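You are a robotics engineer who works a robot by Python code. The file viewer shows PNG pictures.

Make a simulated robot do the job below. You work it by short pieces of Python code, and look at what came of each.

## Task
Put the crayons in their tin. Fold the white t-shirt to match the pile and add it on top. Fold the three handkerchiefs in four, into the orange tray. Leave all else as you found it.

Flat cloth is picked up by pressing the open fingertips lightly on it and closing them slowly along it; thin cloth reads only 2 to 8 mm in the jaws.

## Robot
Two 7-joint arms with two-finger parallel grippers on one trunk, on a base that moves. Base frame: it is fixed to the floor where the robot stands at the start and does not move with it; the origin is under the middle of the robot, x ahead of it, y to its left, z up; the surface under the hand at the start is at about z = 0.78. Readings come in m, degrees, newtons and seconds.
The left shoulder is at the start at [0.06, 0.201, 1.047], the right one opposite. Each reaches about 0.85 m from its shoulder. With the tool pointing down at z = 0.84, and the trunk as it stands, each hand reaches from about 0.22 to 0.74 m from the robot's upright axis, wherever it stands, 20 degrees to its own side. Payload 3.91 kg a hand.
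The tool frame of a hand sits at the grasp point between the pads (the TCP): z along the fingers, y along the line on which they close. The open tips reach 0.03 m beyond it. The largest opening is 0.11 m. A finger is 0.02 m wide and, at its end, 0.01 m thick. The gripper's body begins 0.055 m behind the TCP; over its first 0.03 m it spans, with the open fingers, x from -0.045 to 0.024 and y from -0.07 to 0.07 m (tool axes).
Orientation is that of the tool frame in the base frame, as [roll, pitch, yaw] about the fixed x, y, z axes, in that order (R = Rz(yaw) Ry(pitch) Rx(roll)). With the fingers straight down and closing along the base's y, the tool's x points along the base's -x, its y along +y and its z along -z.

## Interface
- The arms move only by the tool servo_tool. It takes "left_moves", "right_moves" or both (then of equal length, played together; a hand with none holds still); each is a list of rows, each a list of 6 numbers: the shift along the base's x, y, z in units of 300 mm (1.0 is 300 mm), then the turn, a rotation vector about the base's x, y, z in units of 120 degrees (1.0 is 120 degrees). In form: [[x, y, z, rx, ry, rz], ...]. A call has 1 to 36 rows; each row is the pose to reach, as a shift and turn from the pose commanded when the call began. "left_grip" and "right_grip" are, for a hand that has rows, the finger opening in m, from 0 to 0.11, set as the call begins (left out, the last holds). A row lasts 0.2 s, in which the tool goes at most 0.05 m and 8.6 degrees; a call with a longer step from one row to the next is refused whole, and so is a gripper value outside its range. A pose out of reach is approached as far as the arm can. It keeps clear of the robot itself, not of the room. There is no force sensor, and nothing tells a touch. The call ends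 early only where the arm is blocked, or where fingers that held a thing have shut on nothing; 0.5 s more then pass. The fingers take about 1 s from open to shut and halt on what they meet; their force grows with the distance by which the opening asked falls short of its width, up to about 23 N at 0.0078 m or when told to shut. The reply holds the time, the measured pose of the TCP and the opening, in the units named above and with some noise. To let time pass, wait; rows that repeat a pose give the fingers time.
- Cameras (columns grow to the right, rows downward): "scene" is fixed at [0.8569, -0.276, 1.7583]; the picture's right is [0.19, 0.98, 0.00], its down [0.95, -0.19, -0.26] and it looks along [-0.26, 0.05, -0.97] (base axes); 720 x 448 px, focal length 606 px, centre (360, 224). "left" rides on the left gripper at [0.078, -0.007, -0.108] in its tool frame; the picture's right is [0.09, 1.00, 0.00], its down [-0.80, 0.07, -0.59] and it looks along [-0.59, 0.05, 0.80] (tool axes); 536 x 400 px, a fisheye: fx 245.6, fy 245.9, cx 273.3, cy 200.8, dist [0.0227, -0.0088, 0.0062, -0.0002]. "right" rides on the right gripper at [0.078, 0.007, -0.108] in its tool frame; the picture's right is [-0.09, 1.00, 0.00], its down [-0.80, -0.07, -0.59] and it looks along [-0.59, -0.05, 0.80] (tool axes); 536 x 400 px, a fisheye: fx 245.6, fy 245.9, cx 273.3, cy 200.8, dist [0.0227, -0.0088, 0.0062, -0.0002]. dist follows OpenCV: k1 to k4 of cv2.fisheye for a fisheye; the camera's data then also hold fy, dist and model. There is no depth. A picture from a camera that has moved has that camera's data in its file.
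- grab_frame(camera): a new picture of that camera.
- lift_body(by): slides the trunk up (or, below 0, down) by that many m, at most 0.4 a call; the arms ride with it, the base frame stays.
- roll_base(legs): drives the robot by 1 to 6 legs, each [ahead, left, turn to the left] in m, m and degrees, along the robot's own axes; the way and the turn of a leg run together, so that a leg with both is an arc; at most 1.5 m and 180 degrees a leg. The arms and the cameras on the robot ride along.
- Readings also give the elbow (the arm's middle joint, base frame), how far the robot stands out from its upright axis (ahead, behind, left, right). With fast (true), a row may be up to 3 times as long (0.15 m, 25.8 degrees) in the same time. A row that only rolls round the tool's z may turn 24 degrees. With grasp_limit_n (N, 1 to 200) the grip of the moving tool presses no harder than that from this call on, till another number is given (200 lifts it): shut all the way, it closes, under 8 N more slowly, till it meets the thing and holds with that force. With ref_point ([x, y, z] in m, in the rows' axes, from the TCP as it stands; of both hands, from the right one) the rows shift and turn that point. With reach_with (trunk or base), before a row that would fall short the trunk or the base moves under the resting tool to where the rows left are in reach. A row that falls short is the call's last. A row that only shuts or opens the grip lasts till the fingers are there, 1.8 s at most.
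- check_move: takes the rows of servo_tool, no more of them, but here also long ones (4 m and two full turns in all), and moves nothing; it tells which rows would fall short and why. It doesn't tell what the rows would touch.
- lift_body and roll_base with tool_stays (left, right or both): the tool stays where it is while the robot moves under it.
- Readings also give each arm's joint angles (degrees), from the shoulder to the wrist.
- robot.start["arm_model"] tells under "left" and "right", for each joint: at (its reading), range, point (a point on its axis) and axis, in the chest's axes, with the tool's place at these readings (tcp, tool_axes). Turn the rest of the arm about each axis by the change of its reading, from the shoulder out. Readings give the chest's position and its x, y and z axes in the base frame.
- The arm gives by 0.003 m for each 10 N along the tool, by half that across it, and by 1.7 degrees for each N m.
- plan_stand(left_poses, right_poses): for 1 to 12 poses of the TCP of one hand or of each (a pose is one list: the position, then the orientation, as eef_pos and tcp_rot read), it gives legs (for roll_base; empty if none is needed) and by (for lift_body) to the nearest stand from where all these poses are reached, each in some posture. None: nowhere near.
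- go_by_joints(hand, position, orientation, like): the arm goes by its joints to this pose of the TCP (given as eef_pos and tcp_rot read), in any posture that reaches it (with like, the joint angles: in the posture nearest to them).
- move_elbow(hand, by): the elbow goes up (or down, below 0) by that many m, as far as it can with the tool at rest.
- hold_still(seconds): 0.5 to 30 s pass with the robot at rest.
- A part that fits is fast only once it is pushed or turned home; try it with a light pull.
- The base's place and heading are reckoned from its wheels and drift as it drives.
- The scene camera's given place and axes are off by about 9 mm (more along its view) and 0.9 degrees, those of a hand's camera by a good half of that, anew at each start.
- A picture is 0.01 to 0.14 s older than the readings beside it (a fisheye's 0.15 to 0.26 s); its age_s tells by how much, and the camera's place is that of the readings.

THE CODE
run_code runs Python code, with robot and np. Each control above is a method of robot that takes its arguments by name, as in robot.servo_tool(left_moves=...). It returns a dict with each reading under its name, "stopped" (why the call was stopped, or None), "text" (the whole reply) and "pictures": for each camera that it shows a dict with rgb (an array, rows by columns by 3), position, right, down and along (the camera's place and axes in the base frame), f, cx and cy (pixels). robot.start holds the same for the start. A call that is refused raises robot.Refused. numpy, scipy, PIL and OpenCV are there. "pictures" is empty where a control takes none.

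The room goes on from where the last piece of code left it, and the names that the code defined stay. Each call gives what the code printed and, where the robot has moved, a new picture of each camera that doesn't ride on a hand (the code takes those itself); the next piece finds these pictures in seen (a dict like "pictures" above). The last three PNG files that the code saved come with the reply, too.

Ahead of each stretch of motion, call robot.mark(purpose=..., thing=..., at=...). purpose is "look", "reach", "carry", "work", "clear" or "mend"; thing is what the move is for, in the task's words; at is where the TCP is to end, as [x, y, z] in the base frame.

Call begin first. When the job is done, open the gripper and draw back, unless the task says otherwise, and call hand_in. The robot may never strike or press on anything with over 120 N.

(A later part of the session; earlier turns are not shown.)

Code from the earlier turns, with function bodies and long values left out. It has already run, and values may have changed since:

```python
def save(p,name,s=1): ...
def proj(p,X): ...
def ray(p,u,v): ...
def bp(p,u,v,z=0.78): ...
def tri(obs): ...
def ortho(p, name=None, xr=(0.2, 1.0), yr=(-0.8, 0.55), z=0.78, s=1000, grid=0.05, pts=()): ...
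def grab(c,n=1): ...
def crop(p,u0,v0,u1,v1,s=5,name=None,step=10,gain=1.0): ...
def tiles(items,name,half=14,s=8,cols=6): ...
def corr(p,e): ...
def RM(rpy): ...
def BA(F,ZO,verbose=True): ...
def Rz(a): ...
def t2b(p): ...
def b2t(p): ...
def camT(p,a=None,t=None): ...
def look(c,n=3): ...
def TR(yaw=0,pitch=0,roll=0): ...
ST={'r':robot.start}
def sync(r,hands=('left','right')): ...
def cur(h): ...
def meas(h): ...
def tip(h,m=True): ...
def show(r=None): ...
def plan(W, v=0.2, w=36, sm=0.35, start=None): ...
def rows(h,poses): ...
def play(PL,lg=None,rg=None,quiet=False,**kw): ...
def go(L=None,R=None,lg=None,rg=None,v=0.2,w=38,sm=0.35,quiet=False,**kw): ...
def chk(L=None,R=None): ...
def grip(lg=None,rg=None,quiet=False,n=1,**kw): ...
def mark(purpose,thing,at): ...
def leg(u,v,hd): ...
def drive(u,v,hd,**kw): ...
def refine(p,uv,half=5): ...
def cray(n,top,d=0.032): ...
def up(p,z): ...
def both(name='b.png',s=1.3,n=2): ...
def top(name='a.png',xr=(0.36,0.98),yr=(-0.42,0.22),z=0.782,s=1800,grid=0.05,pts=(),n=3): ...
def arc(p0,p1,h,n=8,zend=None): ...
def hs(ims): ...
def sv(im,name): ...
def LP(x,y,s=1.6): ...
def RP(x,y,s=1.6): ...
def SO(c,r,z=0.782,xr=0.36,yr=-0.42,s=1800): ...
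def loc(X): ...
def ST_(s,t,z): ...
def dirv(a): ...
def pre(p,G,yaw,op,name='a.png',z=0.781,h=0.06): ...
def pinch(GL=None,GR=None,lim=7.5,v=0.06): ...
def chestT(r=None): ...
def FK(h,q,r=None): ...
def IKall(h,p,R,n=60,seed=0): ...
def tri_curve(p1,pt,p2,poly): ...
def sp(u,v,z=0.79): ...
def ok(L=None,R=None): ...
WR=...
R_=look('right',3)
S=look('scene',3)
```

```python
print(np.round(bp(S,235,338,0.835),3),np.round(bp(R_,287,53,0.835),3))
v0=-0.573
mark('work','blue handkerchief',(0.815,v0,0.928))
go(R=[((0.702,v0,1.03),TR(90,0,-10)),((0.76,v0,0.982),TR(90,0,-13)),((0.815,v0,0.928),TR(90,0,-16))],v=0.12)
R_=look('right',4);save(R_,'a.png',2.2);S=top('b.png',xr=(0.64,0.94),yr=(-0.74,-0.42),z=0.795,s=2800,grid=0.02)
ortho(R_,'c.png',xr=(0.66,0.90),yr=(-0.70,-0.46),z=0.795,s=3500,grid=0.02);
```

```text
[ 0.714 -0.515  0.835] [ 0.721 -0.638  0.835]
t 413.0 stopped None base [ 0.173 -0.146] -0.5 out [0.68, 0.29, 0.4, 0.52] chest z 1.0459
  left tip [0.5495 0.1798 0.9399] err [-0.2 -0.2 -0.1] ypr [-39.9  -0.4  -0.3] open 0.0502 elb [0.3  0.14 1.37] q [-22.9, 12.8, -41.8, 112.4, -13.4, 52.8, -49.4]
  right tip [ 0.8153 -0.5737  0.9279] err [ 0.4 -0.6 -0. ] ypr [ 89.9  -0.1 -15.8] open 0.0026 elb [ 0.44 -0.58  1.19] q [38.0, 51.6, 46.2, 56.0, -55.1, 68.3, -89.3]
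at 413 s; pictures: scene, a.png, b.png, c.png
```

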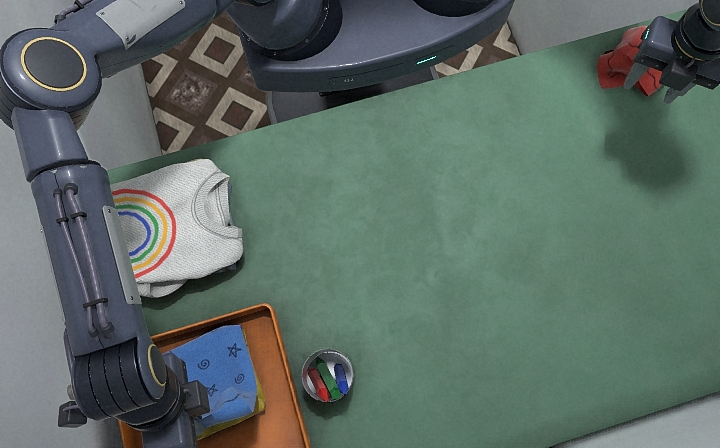

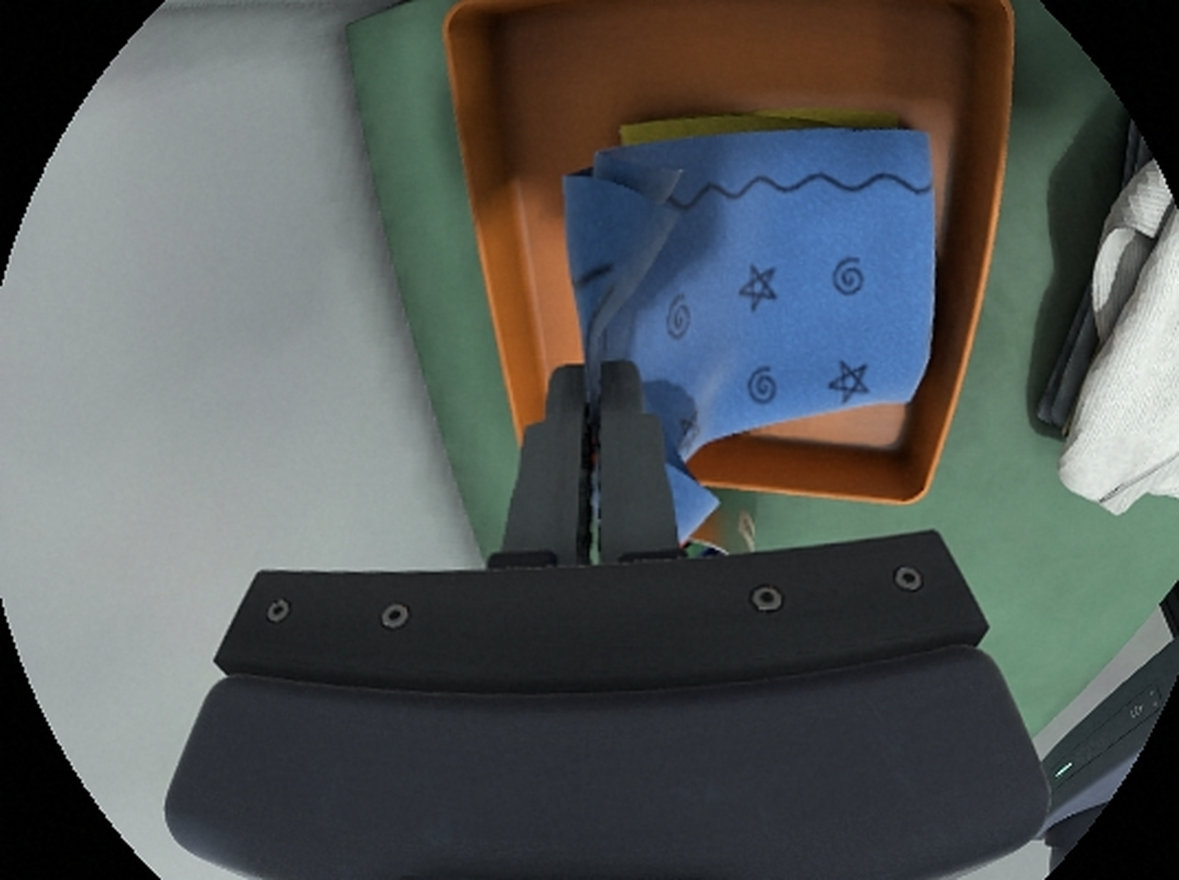

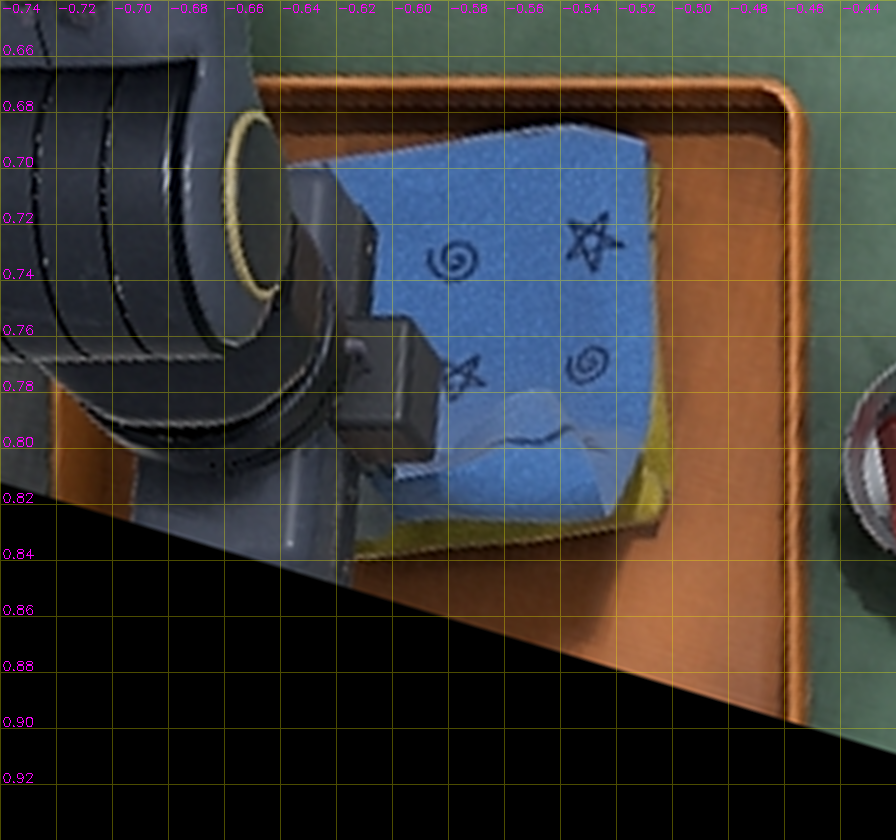

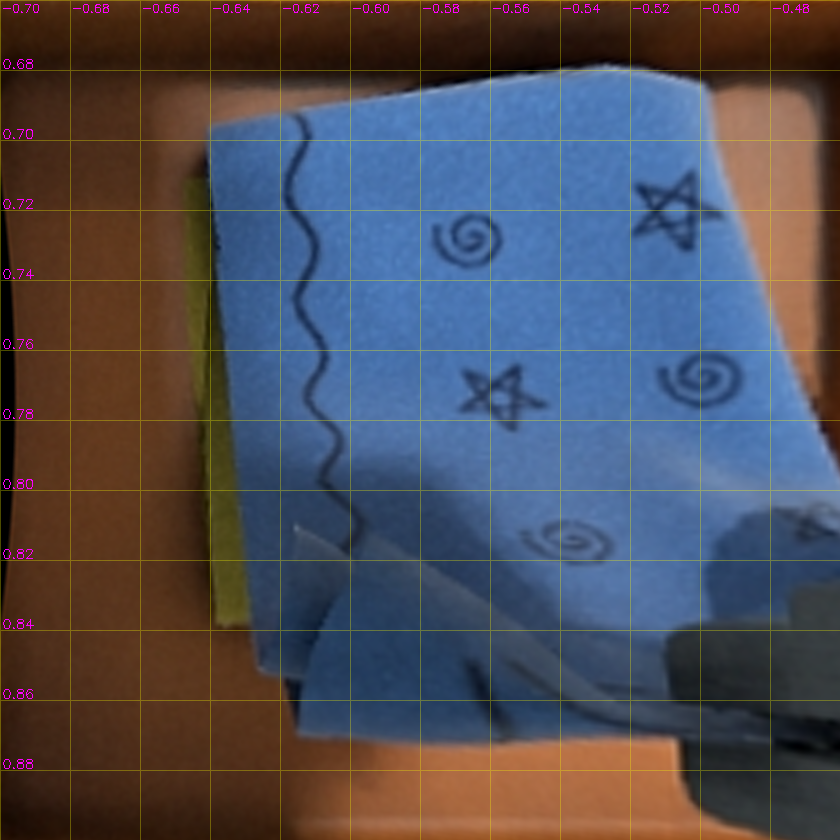

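```python
mark('mend','blue handkerchief',(0.80,v0,1.018))
go(R=[((0.815,v0,0.98),TR(90,0,-16)),((0.80,v0,1.018),TR(90,0,-14))],v=0.1)
R_=look('right',3);S=look('scene',3);sv(hs([crop(R_,200,0,400,260,4,gain=1.4),crop(S,110,290,310,448,5,gain=1.3)]),'a.png')
```

```text
t 414.9 stopped None base [ 0.173 -0.146] -0.5 out [0.66, 0.29, 0.4, 0.52] chest z 1.0462
  left tip [0.5496 0.1798 0.9398] err [-0.1 -0.3 -0.2] ypr [-39.9  -0.4  -0.3] open 0.0502 elb [0.31 0.14 1.37] q [-22.9, 12.9, -41.8, 112.4, -13.4, 52.8, -49.4]
  right tip [ 0.7998 -0.5728  1.018 ] err [-0.3  0.3 -0. ] ypr [ 89.9  -0.1 -14.1] open 0.0026 elb [ 0.43 -0.56  1.22] q [34.8, 45.9, 48.8, 49.6, -52.6, 80.9, -91.9]
at 415 s; pictures: scene, a.png
```

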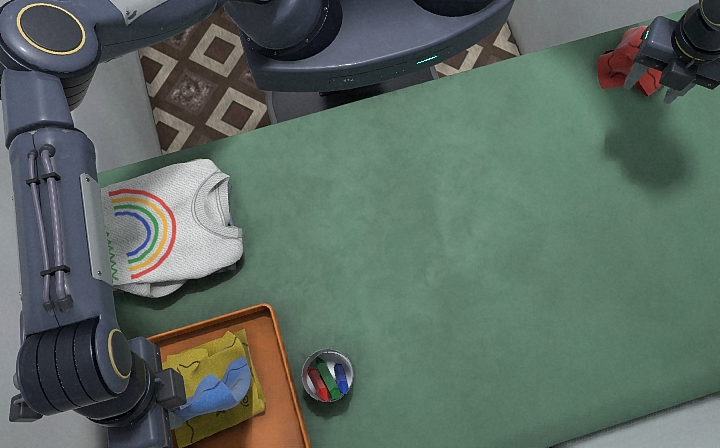

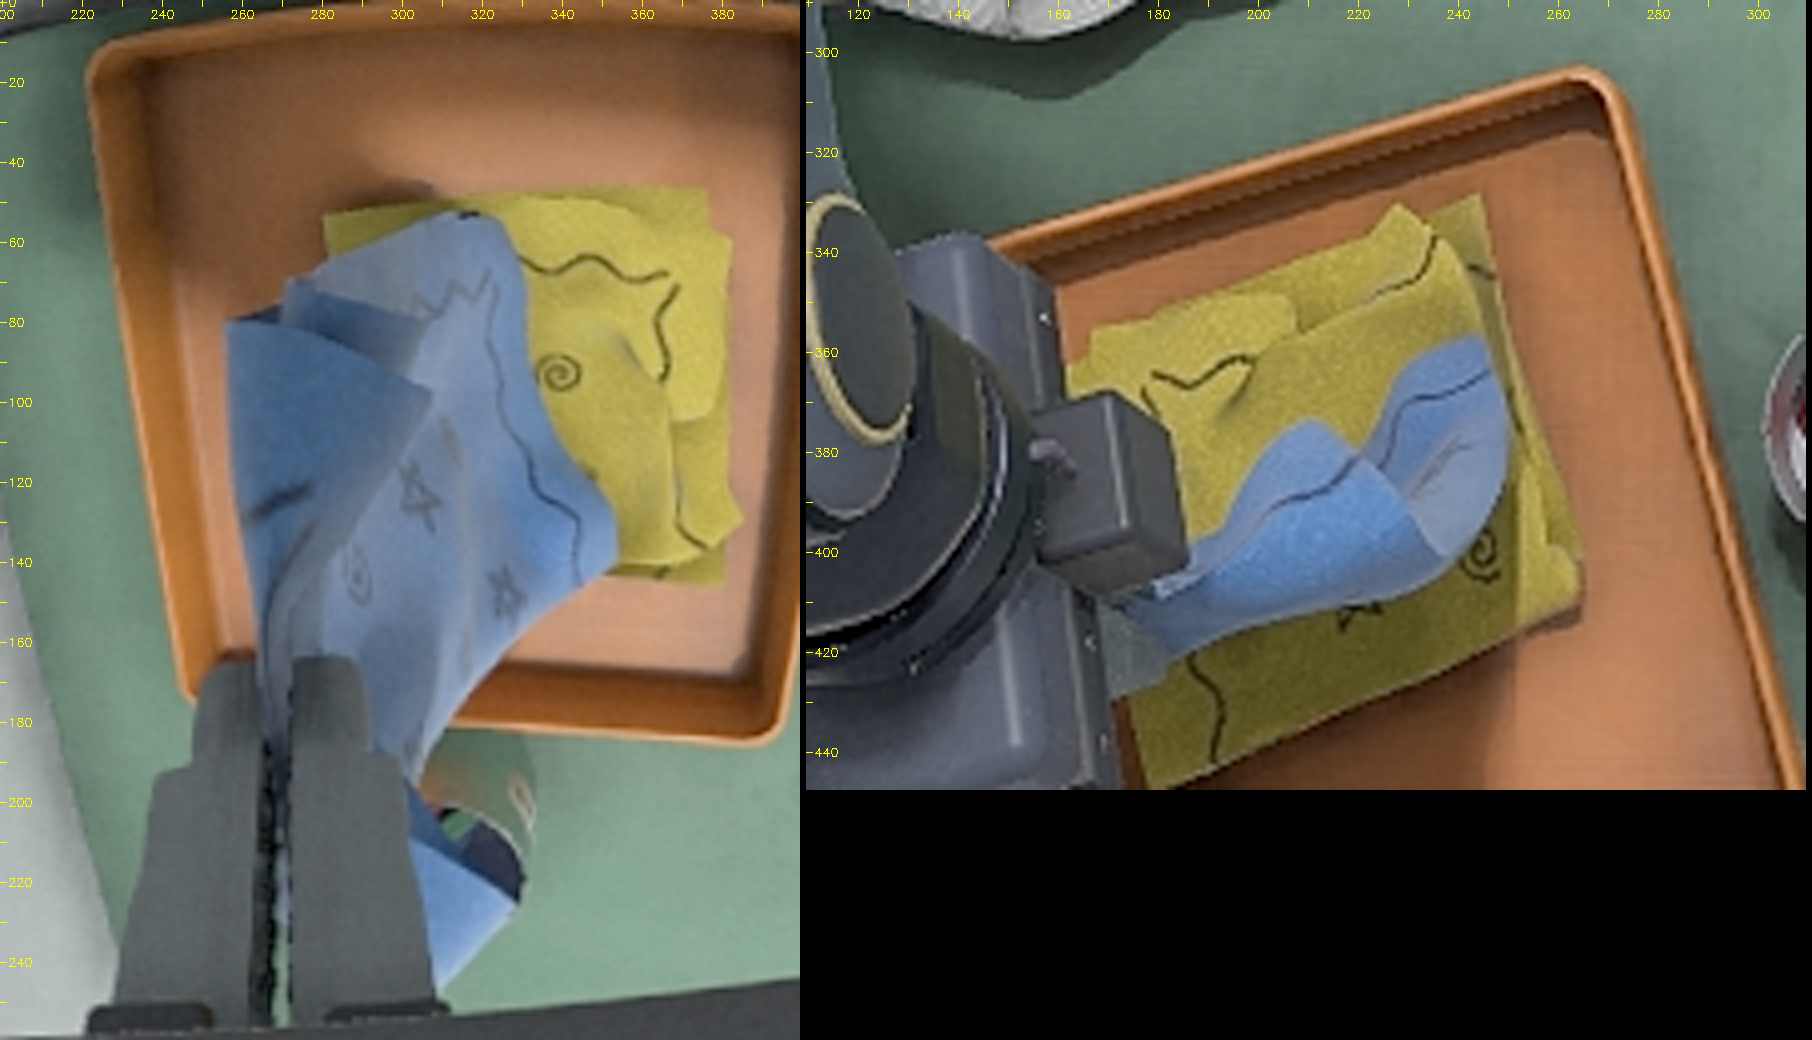

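```python
go(R=[((0.78,v0,1.058),TR(92,0,-12)),((0.705,v0,1.062),TR(94,0,-10)),((0.688,v0,1.046),TR(94,0,-10))],v=0.1,sm=0.5,quiet=True)
mark('work','blue handkerchief',(0.825,v0,0.935))
go(R=[((0.735,v0,1.031),TR(93,0,-11)),((0.785,v0,0.993),TR(92,0,-13)),((0.825,v0,0.938),TR(90,0,-16))],v=0.11)
R_=look('right',4);save(R_,'a.png',2.2);S=top('b.png',xr=(0.64,0.94),yr=(-0.74,-0.42),z=0.795,s=2800,grid=0.02)
ortho(R_,'c.png',xr=(0.66,0.90),yr=(-0.70,-0.46),z=0.795,s=3500,grid=0.02);
```

```text
t 420.4 stopped None base [ 0.173 -0.146] -0.5 out [0.68, 0.29, 0.4, 0.52] chest z 1.0454
  left tip [0.5495 0.1798 0.9399] err [-0.2 -0.2 -0.1] ypr [-39.9  -0.4  -0.3] open 0.0502 elb [0.3  0.14 1.36] q [-23.0, 12.7, -41.8, 112.4, -13.5, 52.9, -49.4]
  right tip [ 0.8248 -0.5727  0.9379] err [-0.   0.4 -0. ] ypr [ 90.   -0.2 -15.7] open 0.0026 elb [ 0.45 -0.57  1.18] q [36.0, 52.5, 46.3, 52.0, -55.2, 70.6, -90.5]
at 421 s; pictures: scene, a.png, b.png, c.png
```

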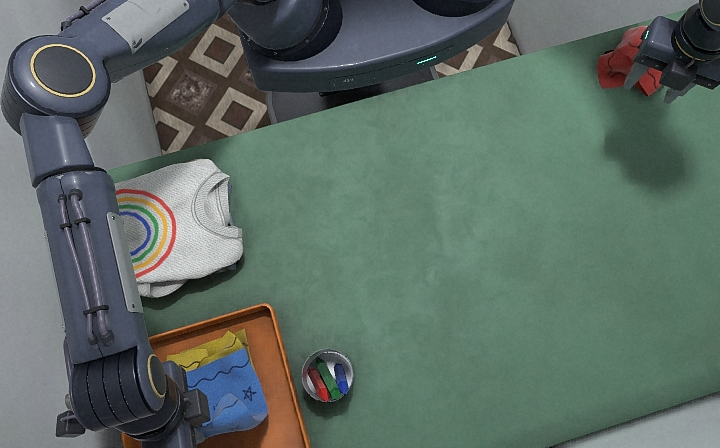

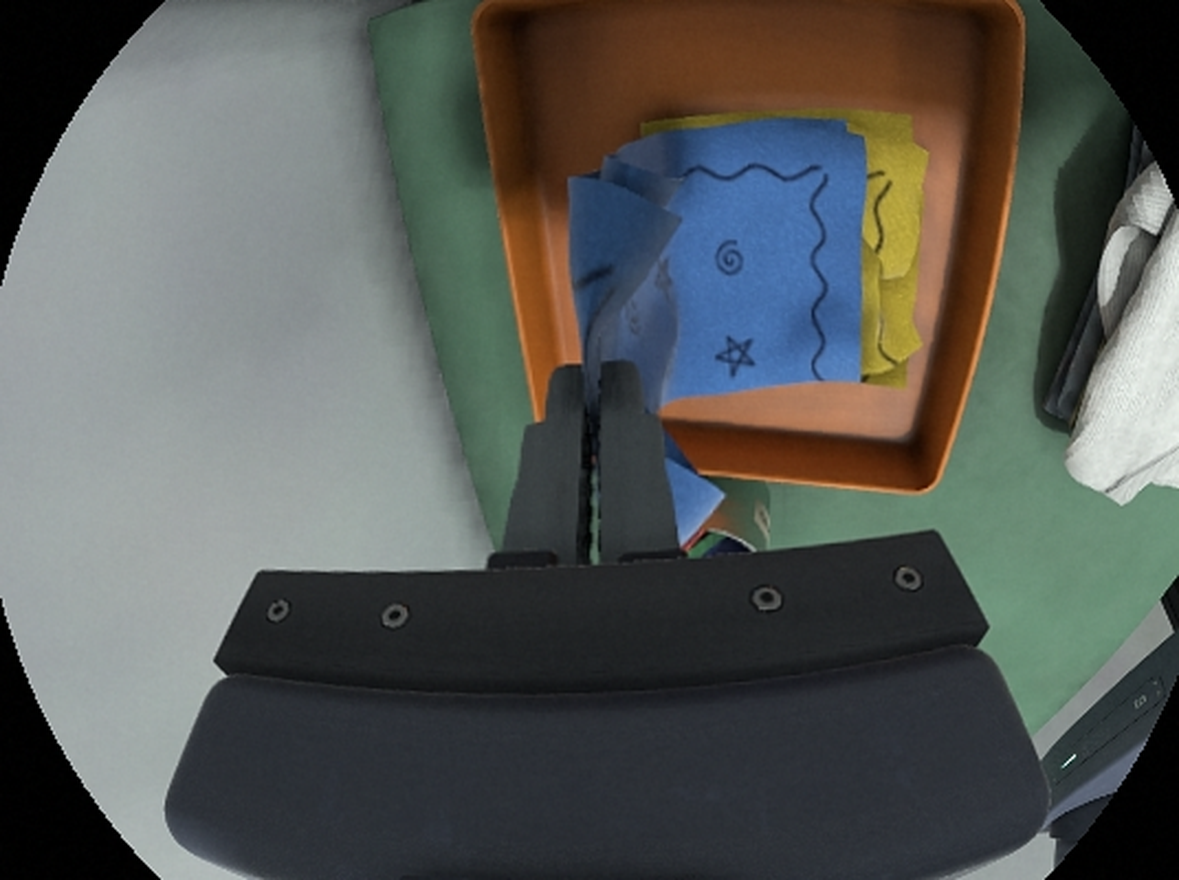

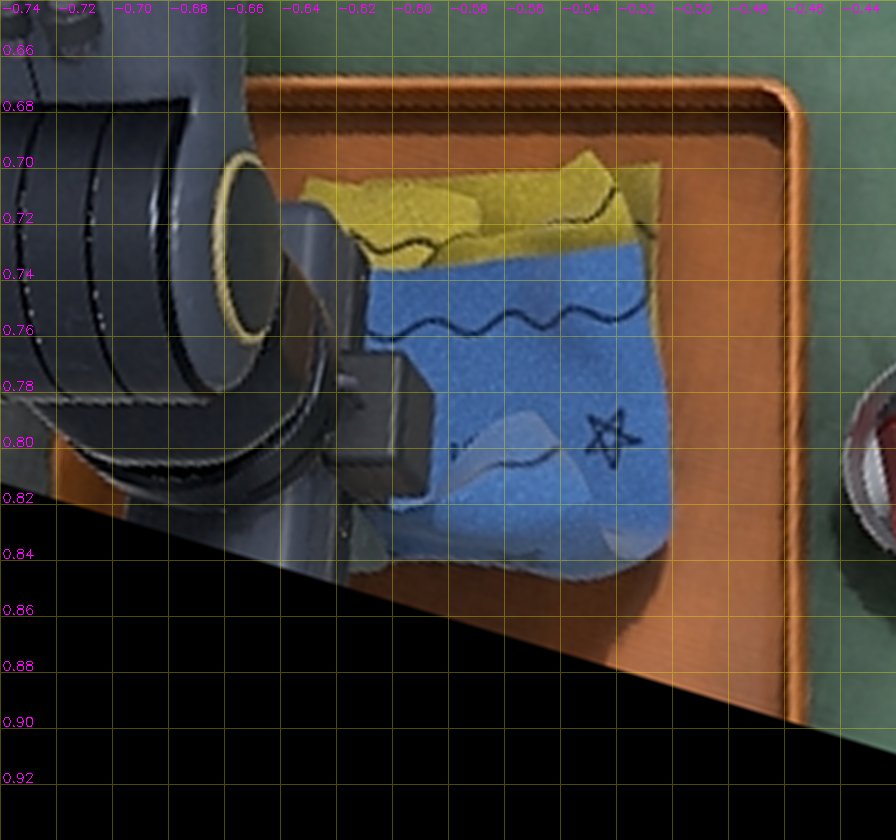

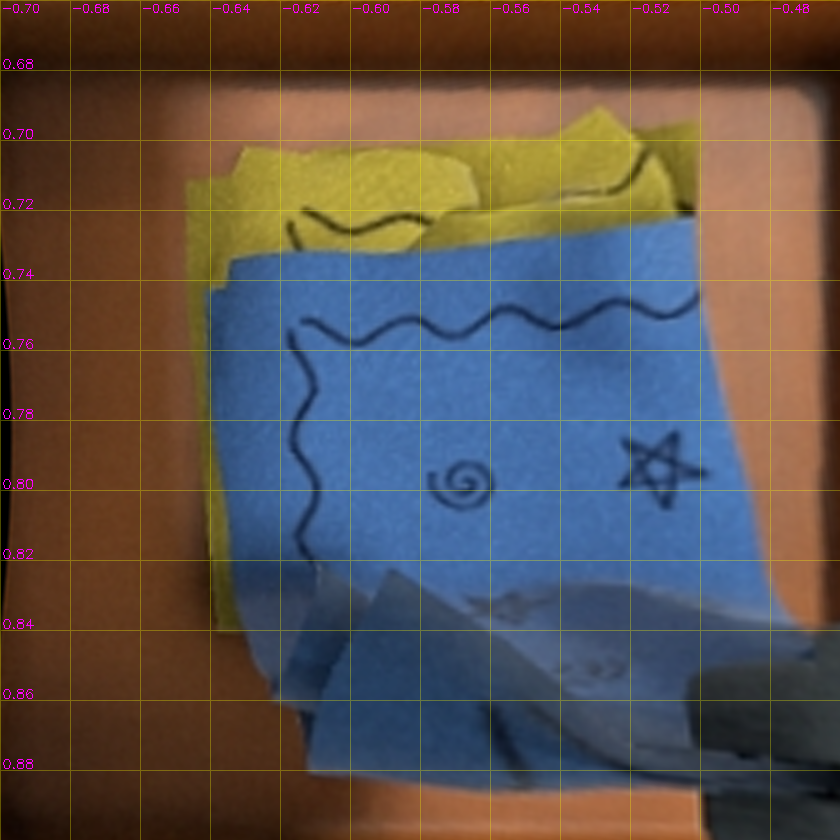

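```python
v1=-0.57
mark('work','blue handkerchief',(0.80,v1,0.80))
WR=[((0.853,v1,0.893),TR(92,0,-17)),((0.843,v1,0.862),TR(93,0,-14)),((0.815,v1,0.842),TR(94,0,-6)),((0.782,v1,0.826),TR(94,0,2)),((0.798,v1,0.804),TR(94,0,0))]
if ok(R=WR):
    go(R=WR,v=0.07,sm=0.25)
    R_=look('right',4);crop(R_,160,30,400,260,4,'a.png',gain=1.5);S=top('b.png',xr=(0.64,0.94),yr=(-0.74,-0.42),z=0.797,s=2800,grid=0.02)
else: chk(R=WR)
```

```text
t 424.0 stopped None base [ 0.173 -0.146] -0.5 out [0.68, 0.29, 0.4, 0.52] chest z 1.0456
  left tip [0.5495 0.1798 0.9399] err [-0.2 -0.2 -0.1] ypr [-39.9  -0.4  -0.3] open 0.0502 elb [0.3  0.14 1.37] q [-22.9, 12.7, -41.8, 112.4, -13.5, 52.9, -49.4]
  right tip [ 0.7981 -0.57    0.8042] err [ 0.2 -0.1  0.2] ypr [93.8  0.2  0.1] open 0.0026 elb [ 0.49 -0.55  1.11] q [32.9, 67.3, 39.8, 42.5, -57.4, 77.2, -96.7]
at 424 s; pictures: scene, a.png, b.png
```

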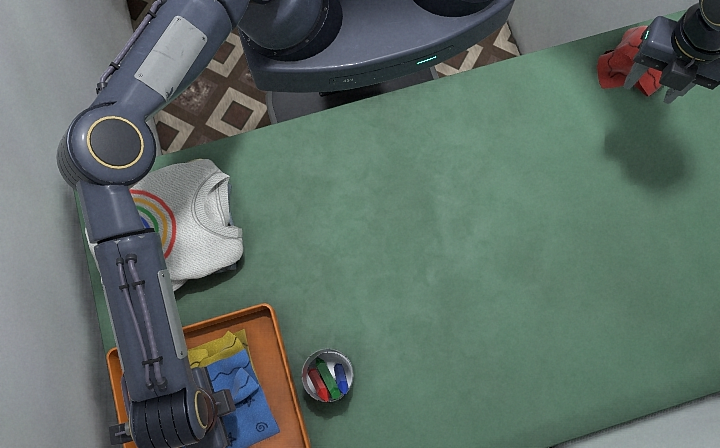

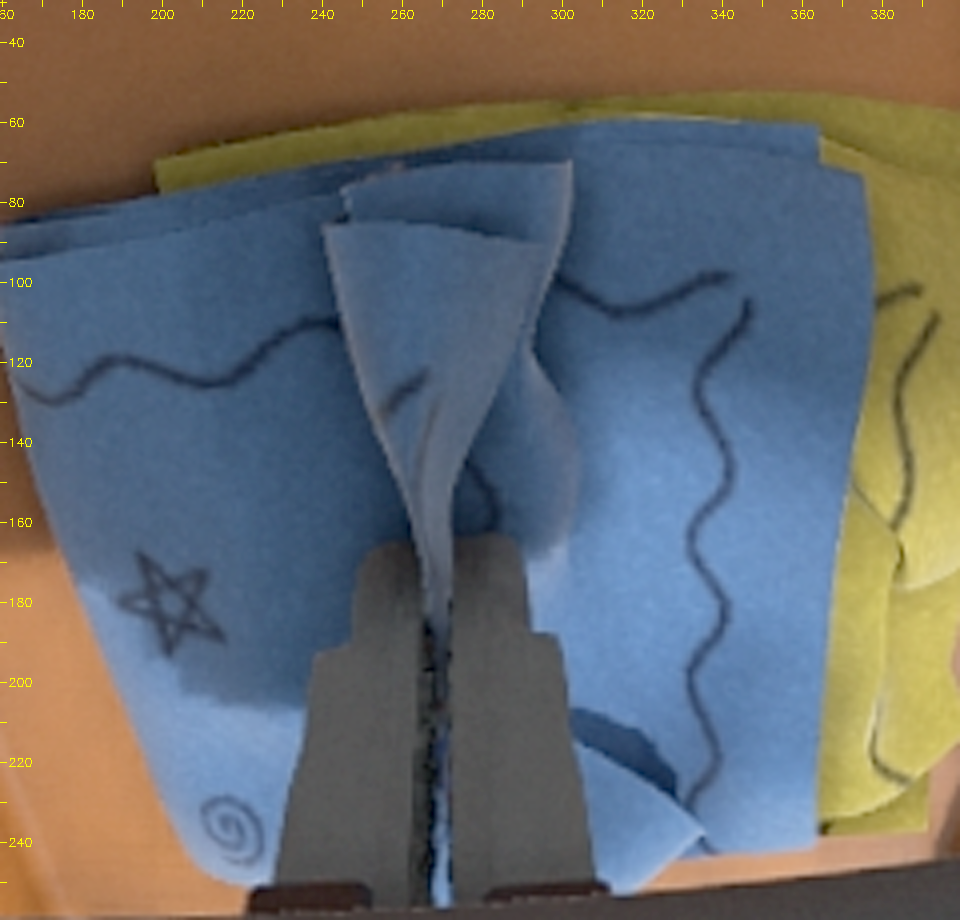

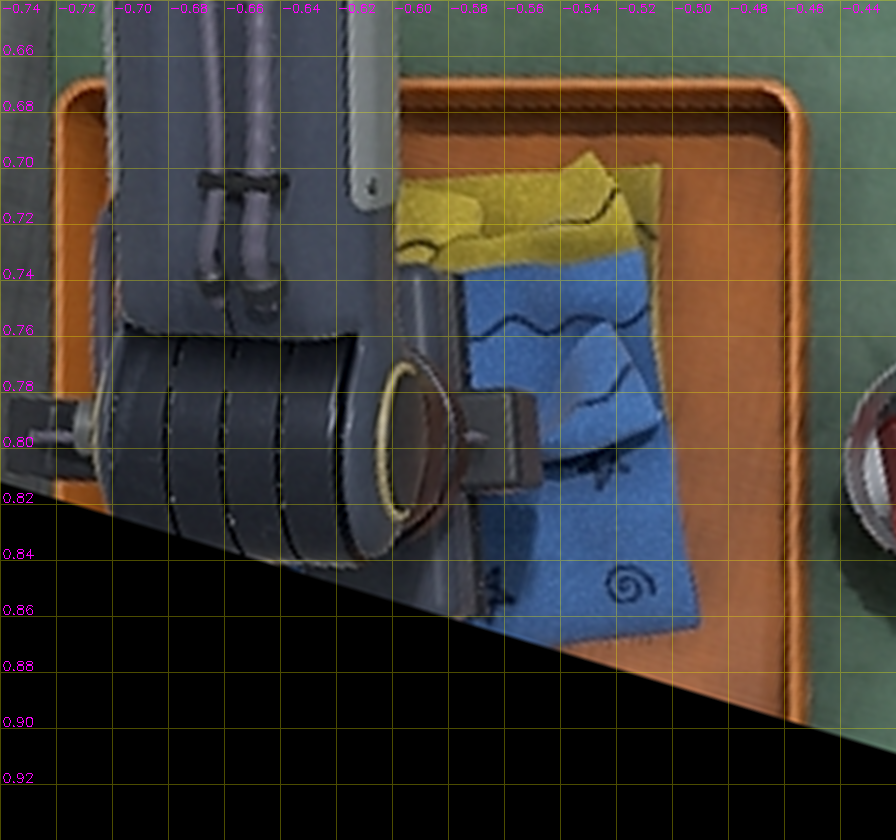

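```python
p=np.array([0.80,v1,0.792])
go(R=[(p,None)],v=0.04,quiet=True);e=(meas('right')[0]-cur('right')[0])[2];print('press',e)
if e<0.0007:
    p[2]-=0.002;go(R=[(p,None)],v=0.03,quiet=True);e=(meas('right')[0]-cur('right')[0])[2];print('press',e)
p[2]+=e-0.0012
for op in(0.019,0.035):
    go(R=[(p+dirv(184)*(op-0.003)/2,None)],rg=op,v=0.035,sm=0.05,quiet=True);print(ST['r']['clock'],ST['r']['right_opening'],np.round((meas('right')[0]-cur('right')[0])[2]*1000,1))
R_=look('right',4);crop(R_,160,30,400,260,4,'a.png',gain=1.5);S=top('b.png',xr=(0.64,0.94),yr=(-0.74,-0.42),z=0.797,s=2800,grid=0.02)
```

```text
press -0.00019999999999997797
press 1.1102230246251565e-16
427.1 0.0186 0.3
428.0 0.0348 0.4
at 428 s; pictures: scene, a.png, b.png
```

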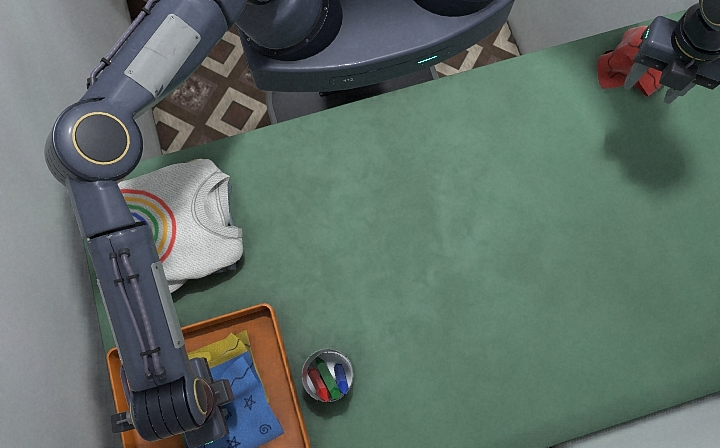

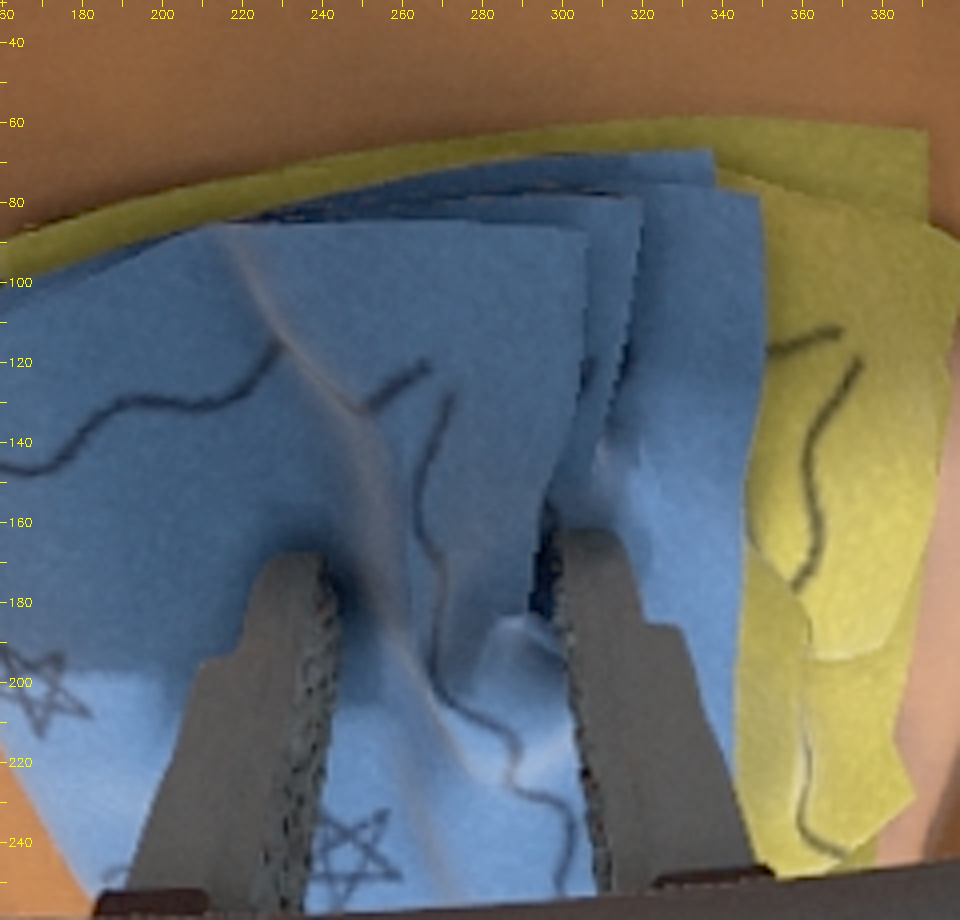

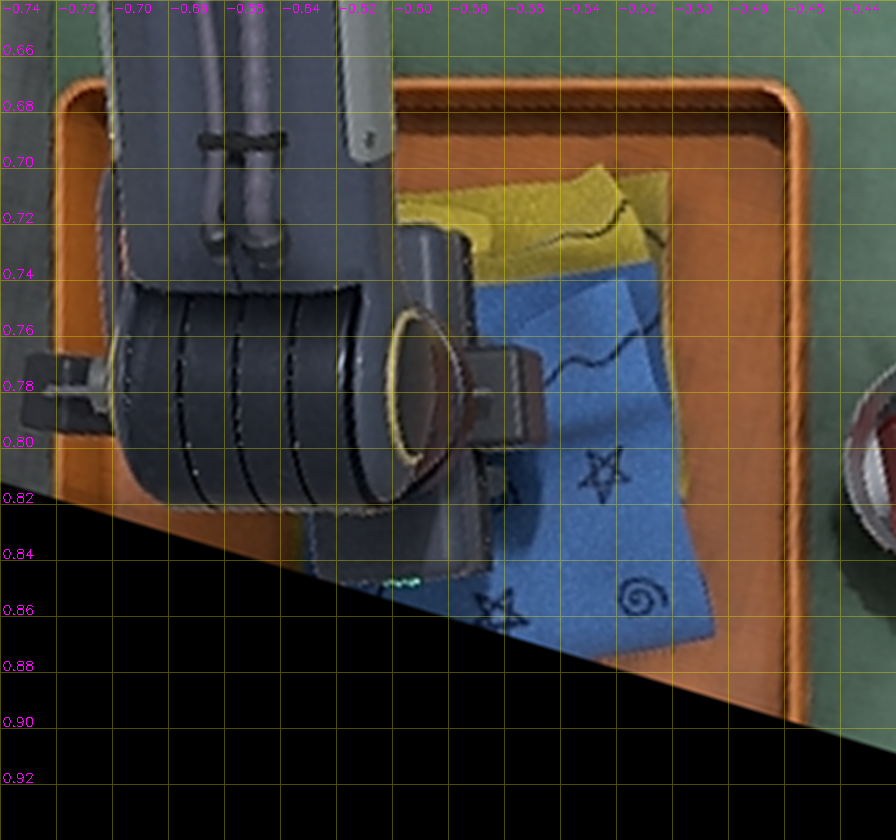

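```python
op=0.05
go(R=[(p+dirv(184)*(op-0.003)/2,None)],rg=op,v=0.035,sm=0.05,quiet=True)
q=tip('right',False)
mark('clear','blue handkerchief',(0.70,-0.48,0.93))
go(R=[(up(q,0.83),None),((0.73,-0.53,0.91),TR(80,0,0))],v=0.15)
R_=look('right',4);crop(R_,130,0,380,260,4,'a.png',gain=1.4);S=top('b.png',xr=(0.64,0.94),yr=(-0.74,-0.42),z=0.797,s=2800,grid=0.02)
L_=look('left',4);save(L_,'c.png',2)
```

```text
t 430.9 stopped None base [ 0.173 -0.146] -0.5 out [0.62, 0.29, 0.4, 0.5] chest z 1.0462
  left tip [0.5497 0.1797 0.9398] err [ 0.  -0.3 -0.2] ypr [-39.9  -0.4  -0.3] open 0.0502 elb [0.31 0.14 1.37] q [-22.9, 12.9, -41.8, 112.4, -13.4, 52.8, -49.4]
  right tip [ 0.7305 -0.5301  0.9101] err [ 0.6 -0.1  0.1] ypr [80.1 -0.1  0.2] open 0.0496 elb [ 0.43 -0.57  1.21] q [37.7, 47.2, 43.9, 68.3, -52.1, 78.4, -72.2]
at 431 s; pictures: scene, a.png, b.png, c.png
```

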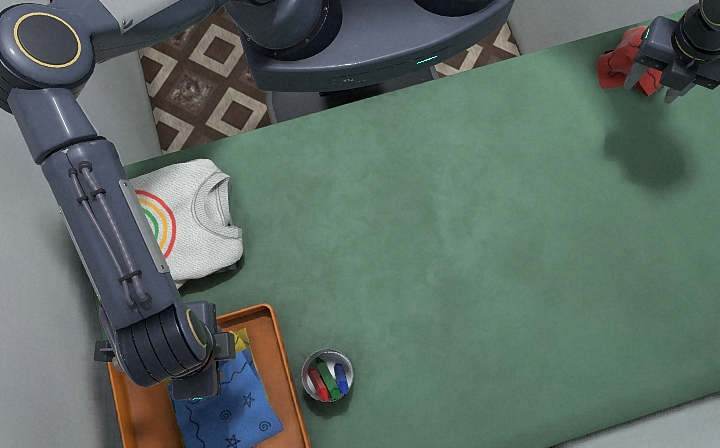

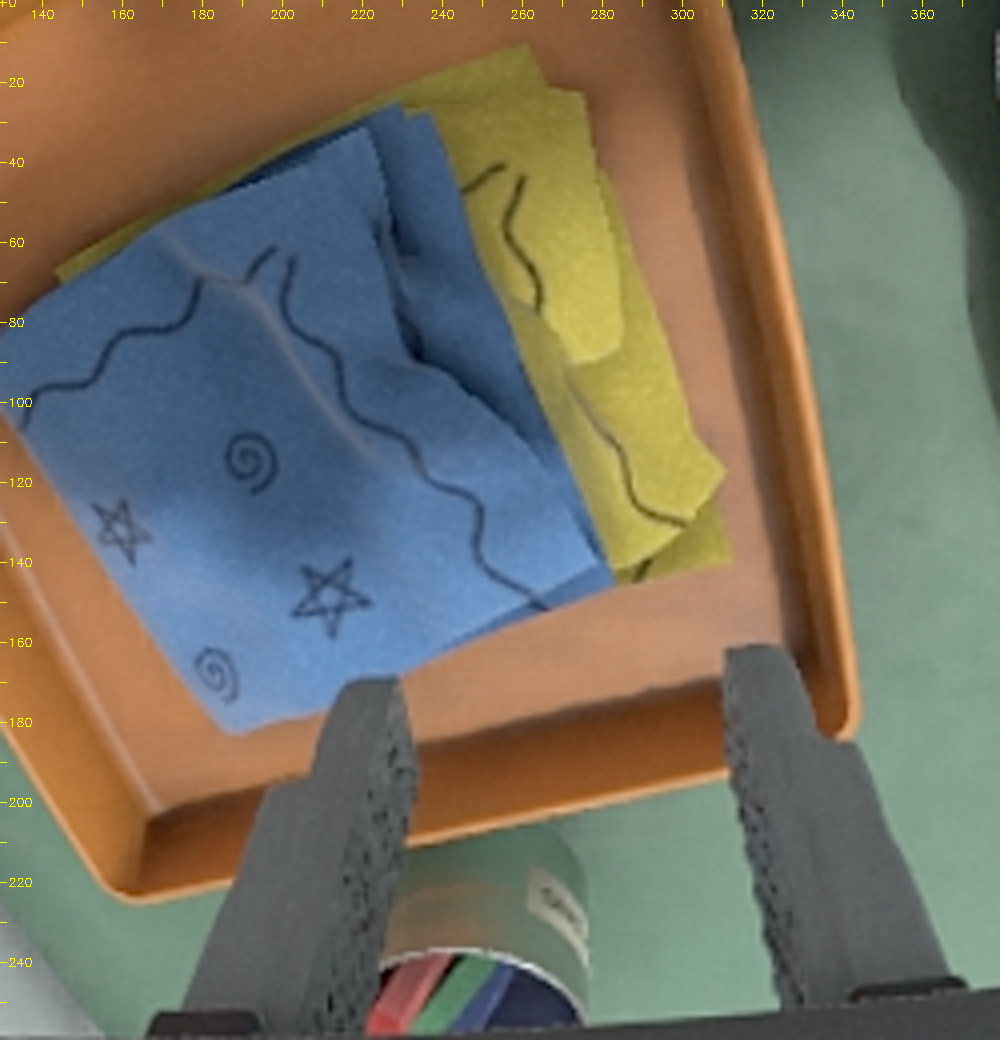

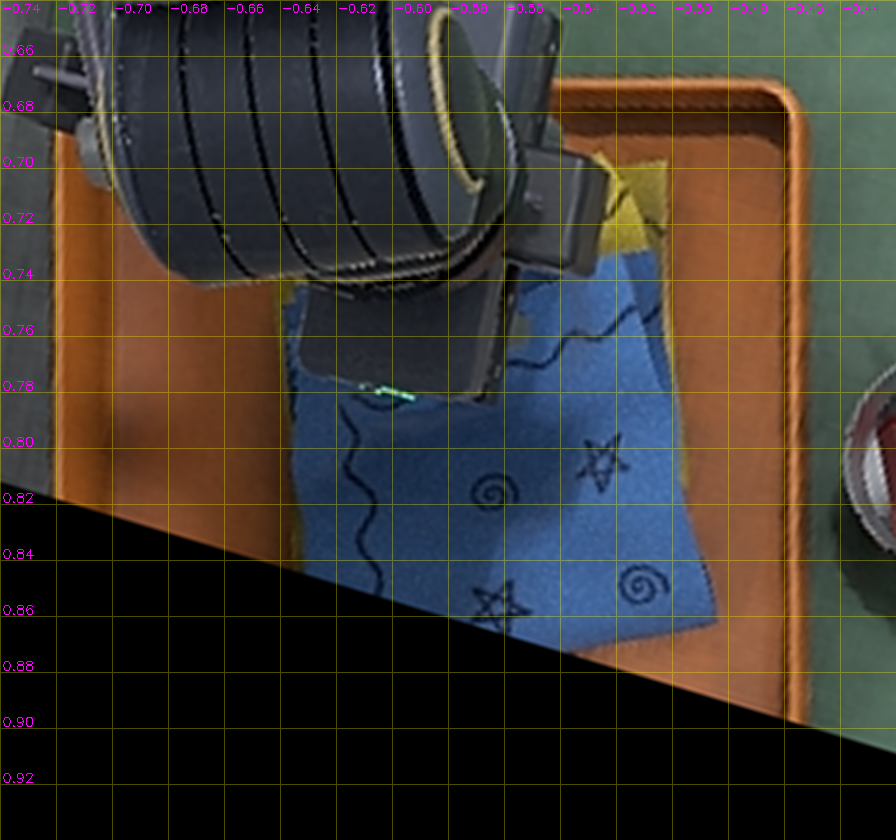

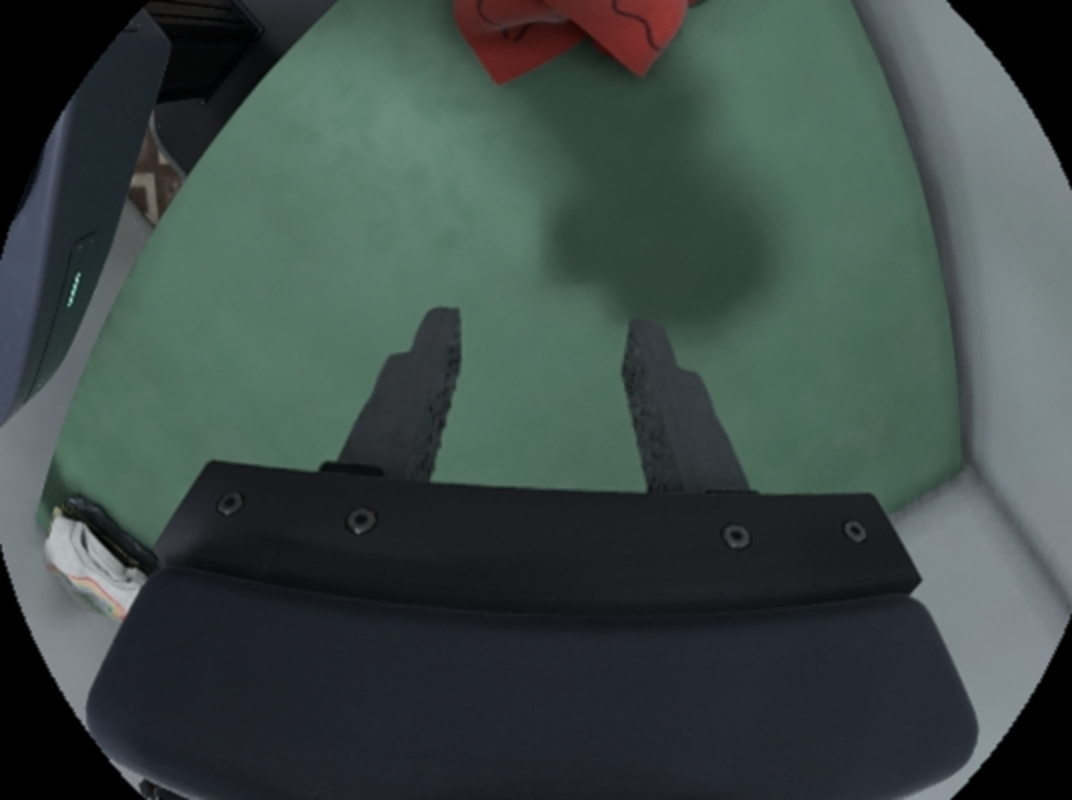

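```python
S=look('scene',8);L_=look('left',6)
crop(S,585,10,715,115,9,'a.png',gain=1.3);crop(L_,215,0,365,60,9,'b.png',gain=1.5)
print(tri([(S,603,88),(L_,250,42)]),tri([(S,648,96),(L_,322,38)]))
```

```text
(array([0.47159162, 0.20586352, 0.7832167 ]), [np.float64(3.7374482924464854e-05), np.float64(3.73744829244236e-05)]) (array([0.51170872, 0.27283185, 0.78932121]), [np.float64(0.0009404691283672555), np.float64(0.000940469128367248)])
at 431 s; pictures: a.png, b.png
```

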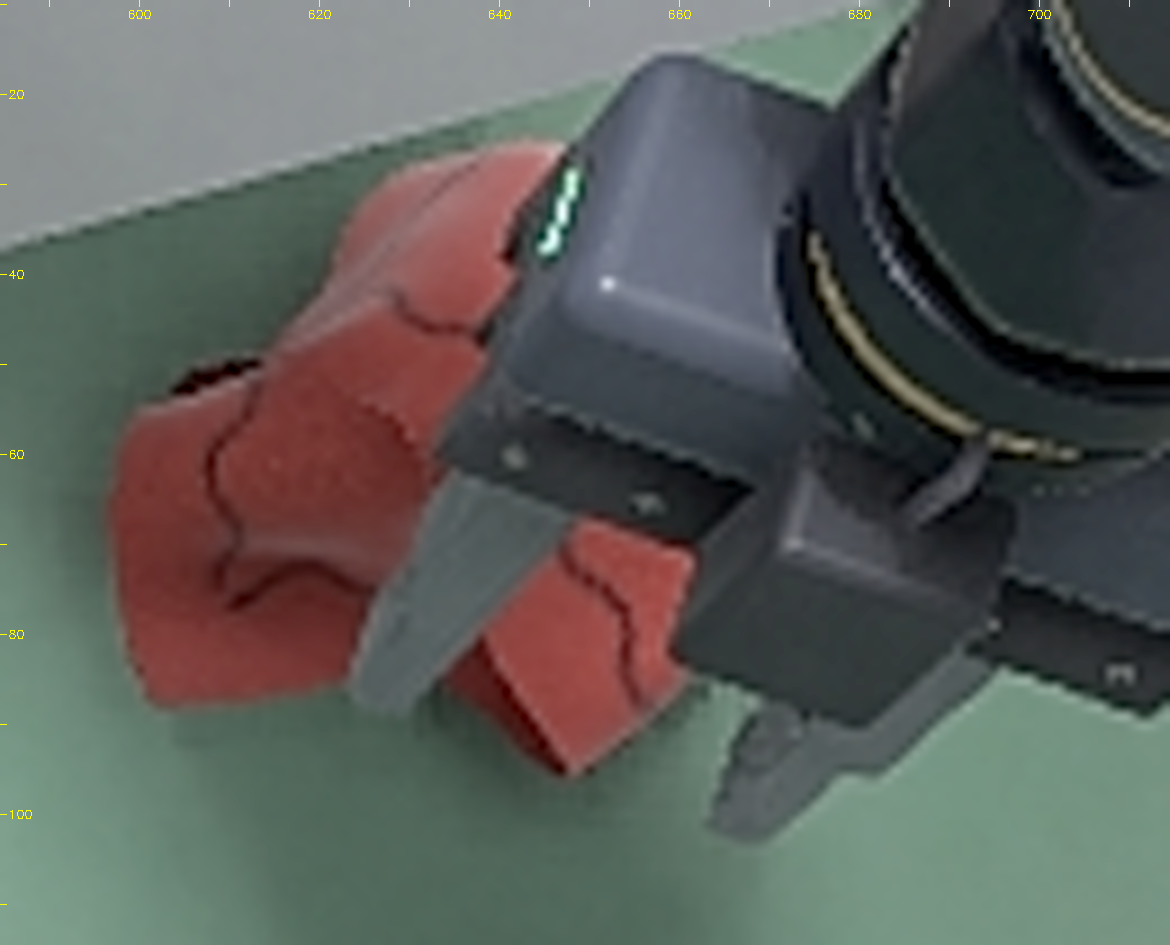

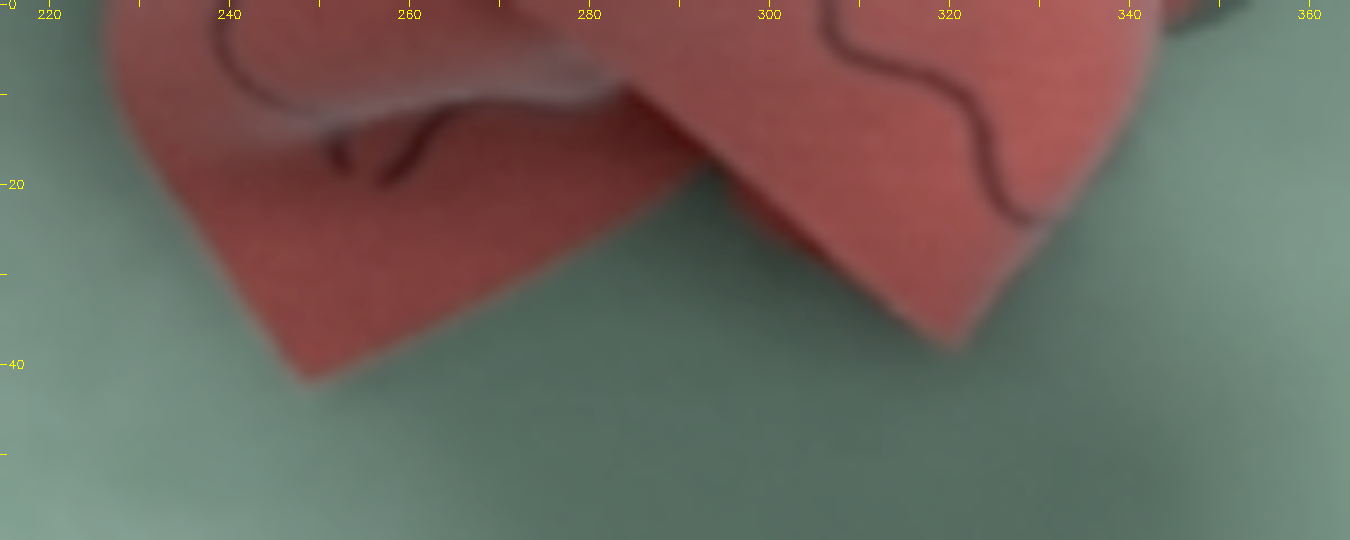

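```python
print(tri([(S,609.5,76.5),(L_,255,19.5)]))
A=np.array([0.4716,0.206,0.7792]);G=A+0.026*dirv(133)
WL=[((0.50,0.20,0.91),TR(5)),(up(G,0.855),TR(43))]
WR=[((0.69,-0.42,0.98),TR(70,18)),((0.68,-0.31,1.02),TR(68,40))]
if ok(L=WL,R=WR):
    mark('reach','red handkerchief',G)
    go(L=WL,R=WR,lg=0.034,rg=0.034,v=0.18)
    L_=look('left',5);pre(L_,G,43,0.034,'c.png',z=0.785,h=0.06);crop(L_,170,30,450,250,4,'a.png',gain=1.4)
else: chk(L=WL,R=WR)
```

```text
(array([0.45382195, 0.22587359, 0.78281985]), [np.float64(0.0001284205911547062), np.float64(0.00012842059115474093)])
t 434.5 stopped None base [ 0.173 -0.146] -0.5 out [0.55, 0.29, 0.43, 0.52] chest z 1.0465
  left tip [0.454  0.2245 0.8548] err [ 0.2 -0.5 -0.2] ypr [42.8 -0.2  0.1] open 0.0336 elb [0.33 0.14 1.36] q [-18.6, 16.6, -59.5, 129.1, -2.7, 29.8, 7.3]
  right tip [ 0.6806 -0.3109  1.0205] err [ 0.6 -0.9  0.5] ypr [67.7 39.8  0.2] open 0.0333 elb [ 0.35 -0.59  1.26] q [52.3, 34.7, 67.3, 96.8, -20.3, 52.7, -54.7]
at 435 s; pictures: scene, c.png, a.png
```

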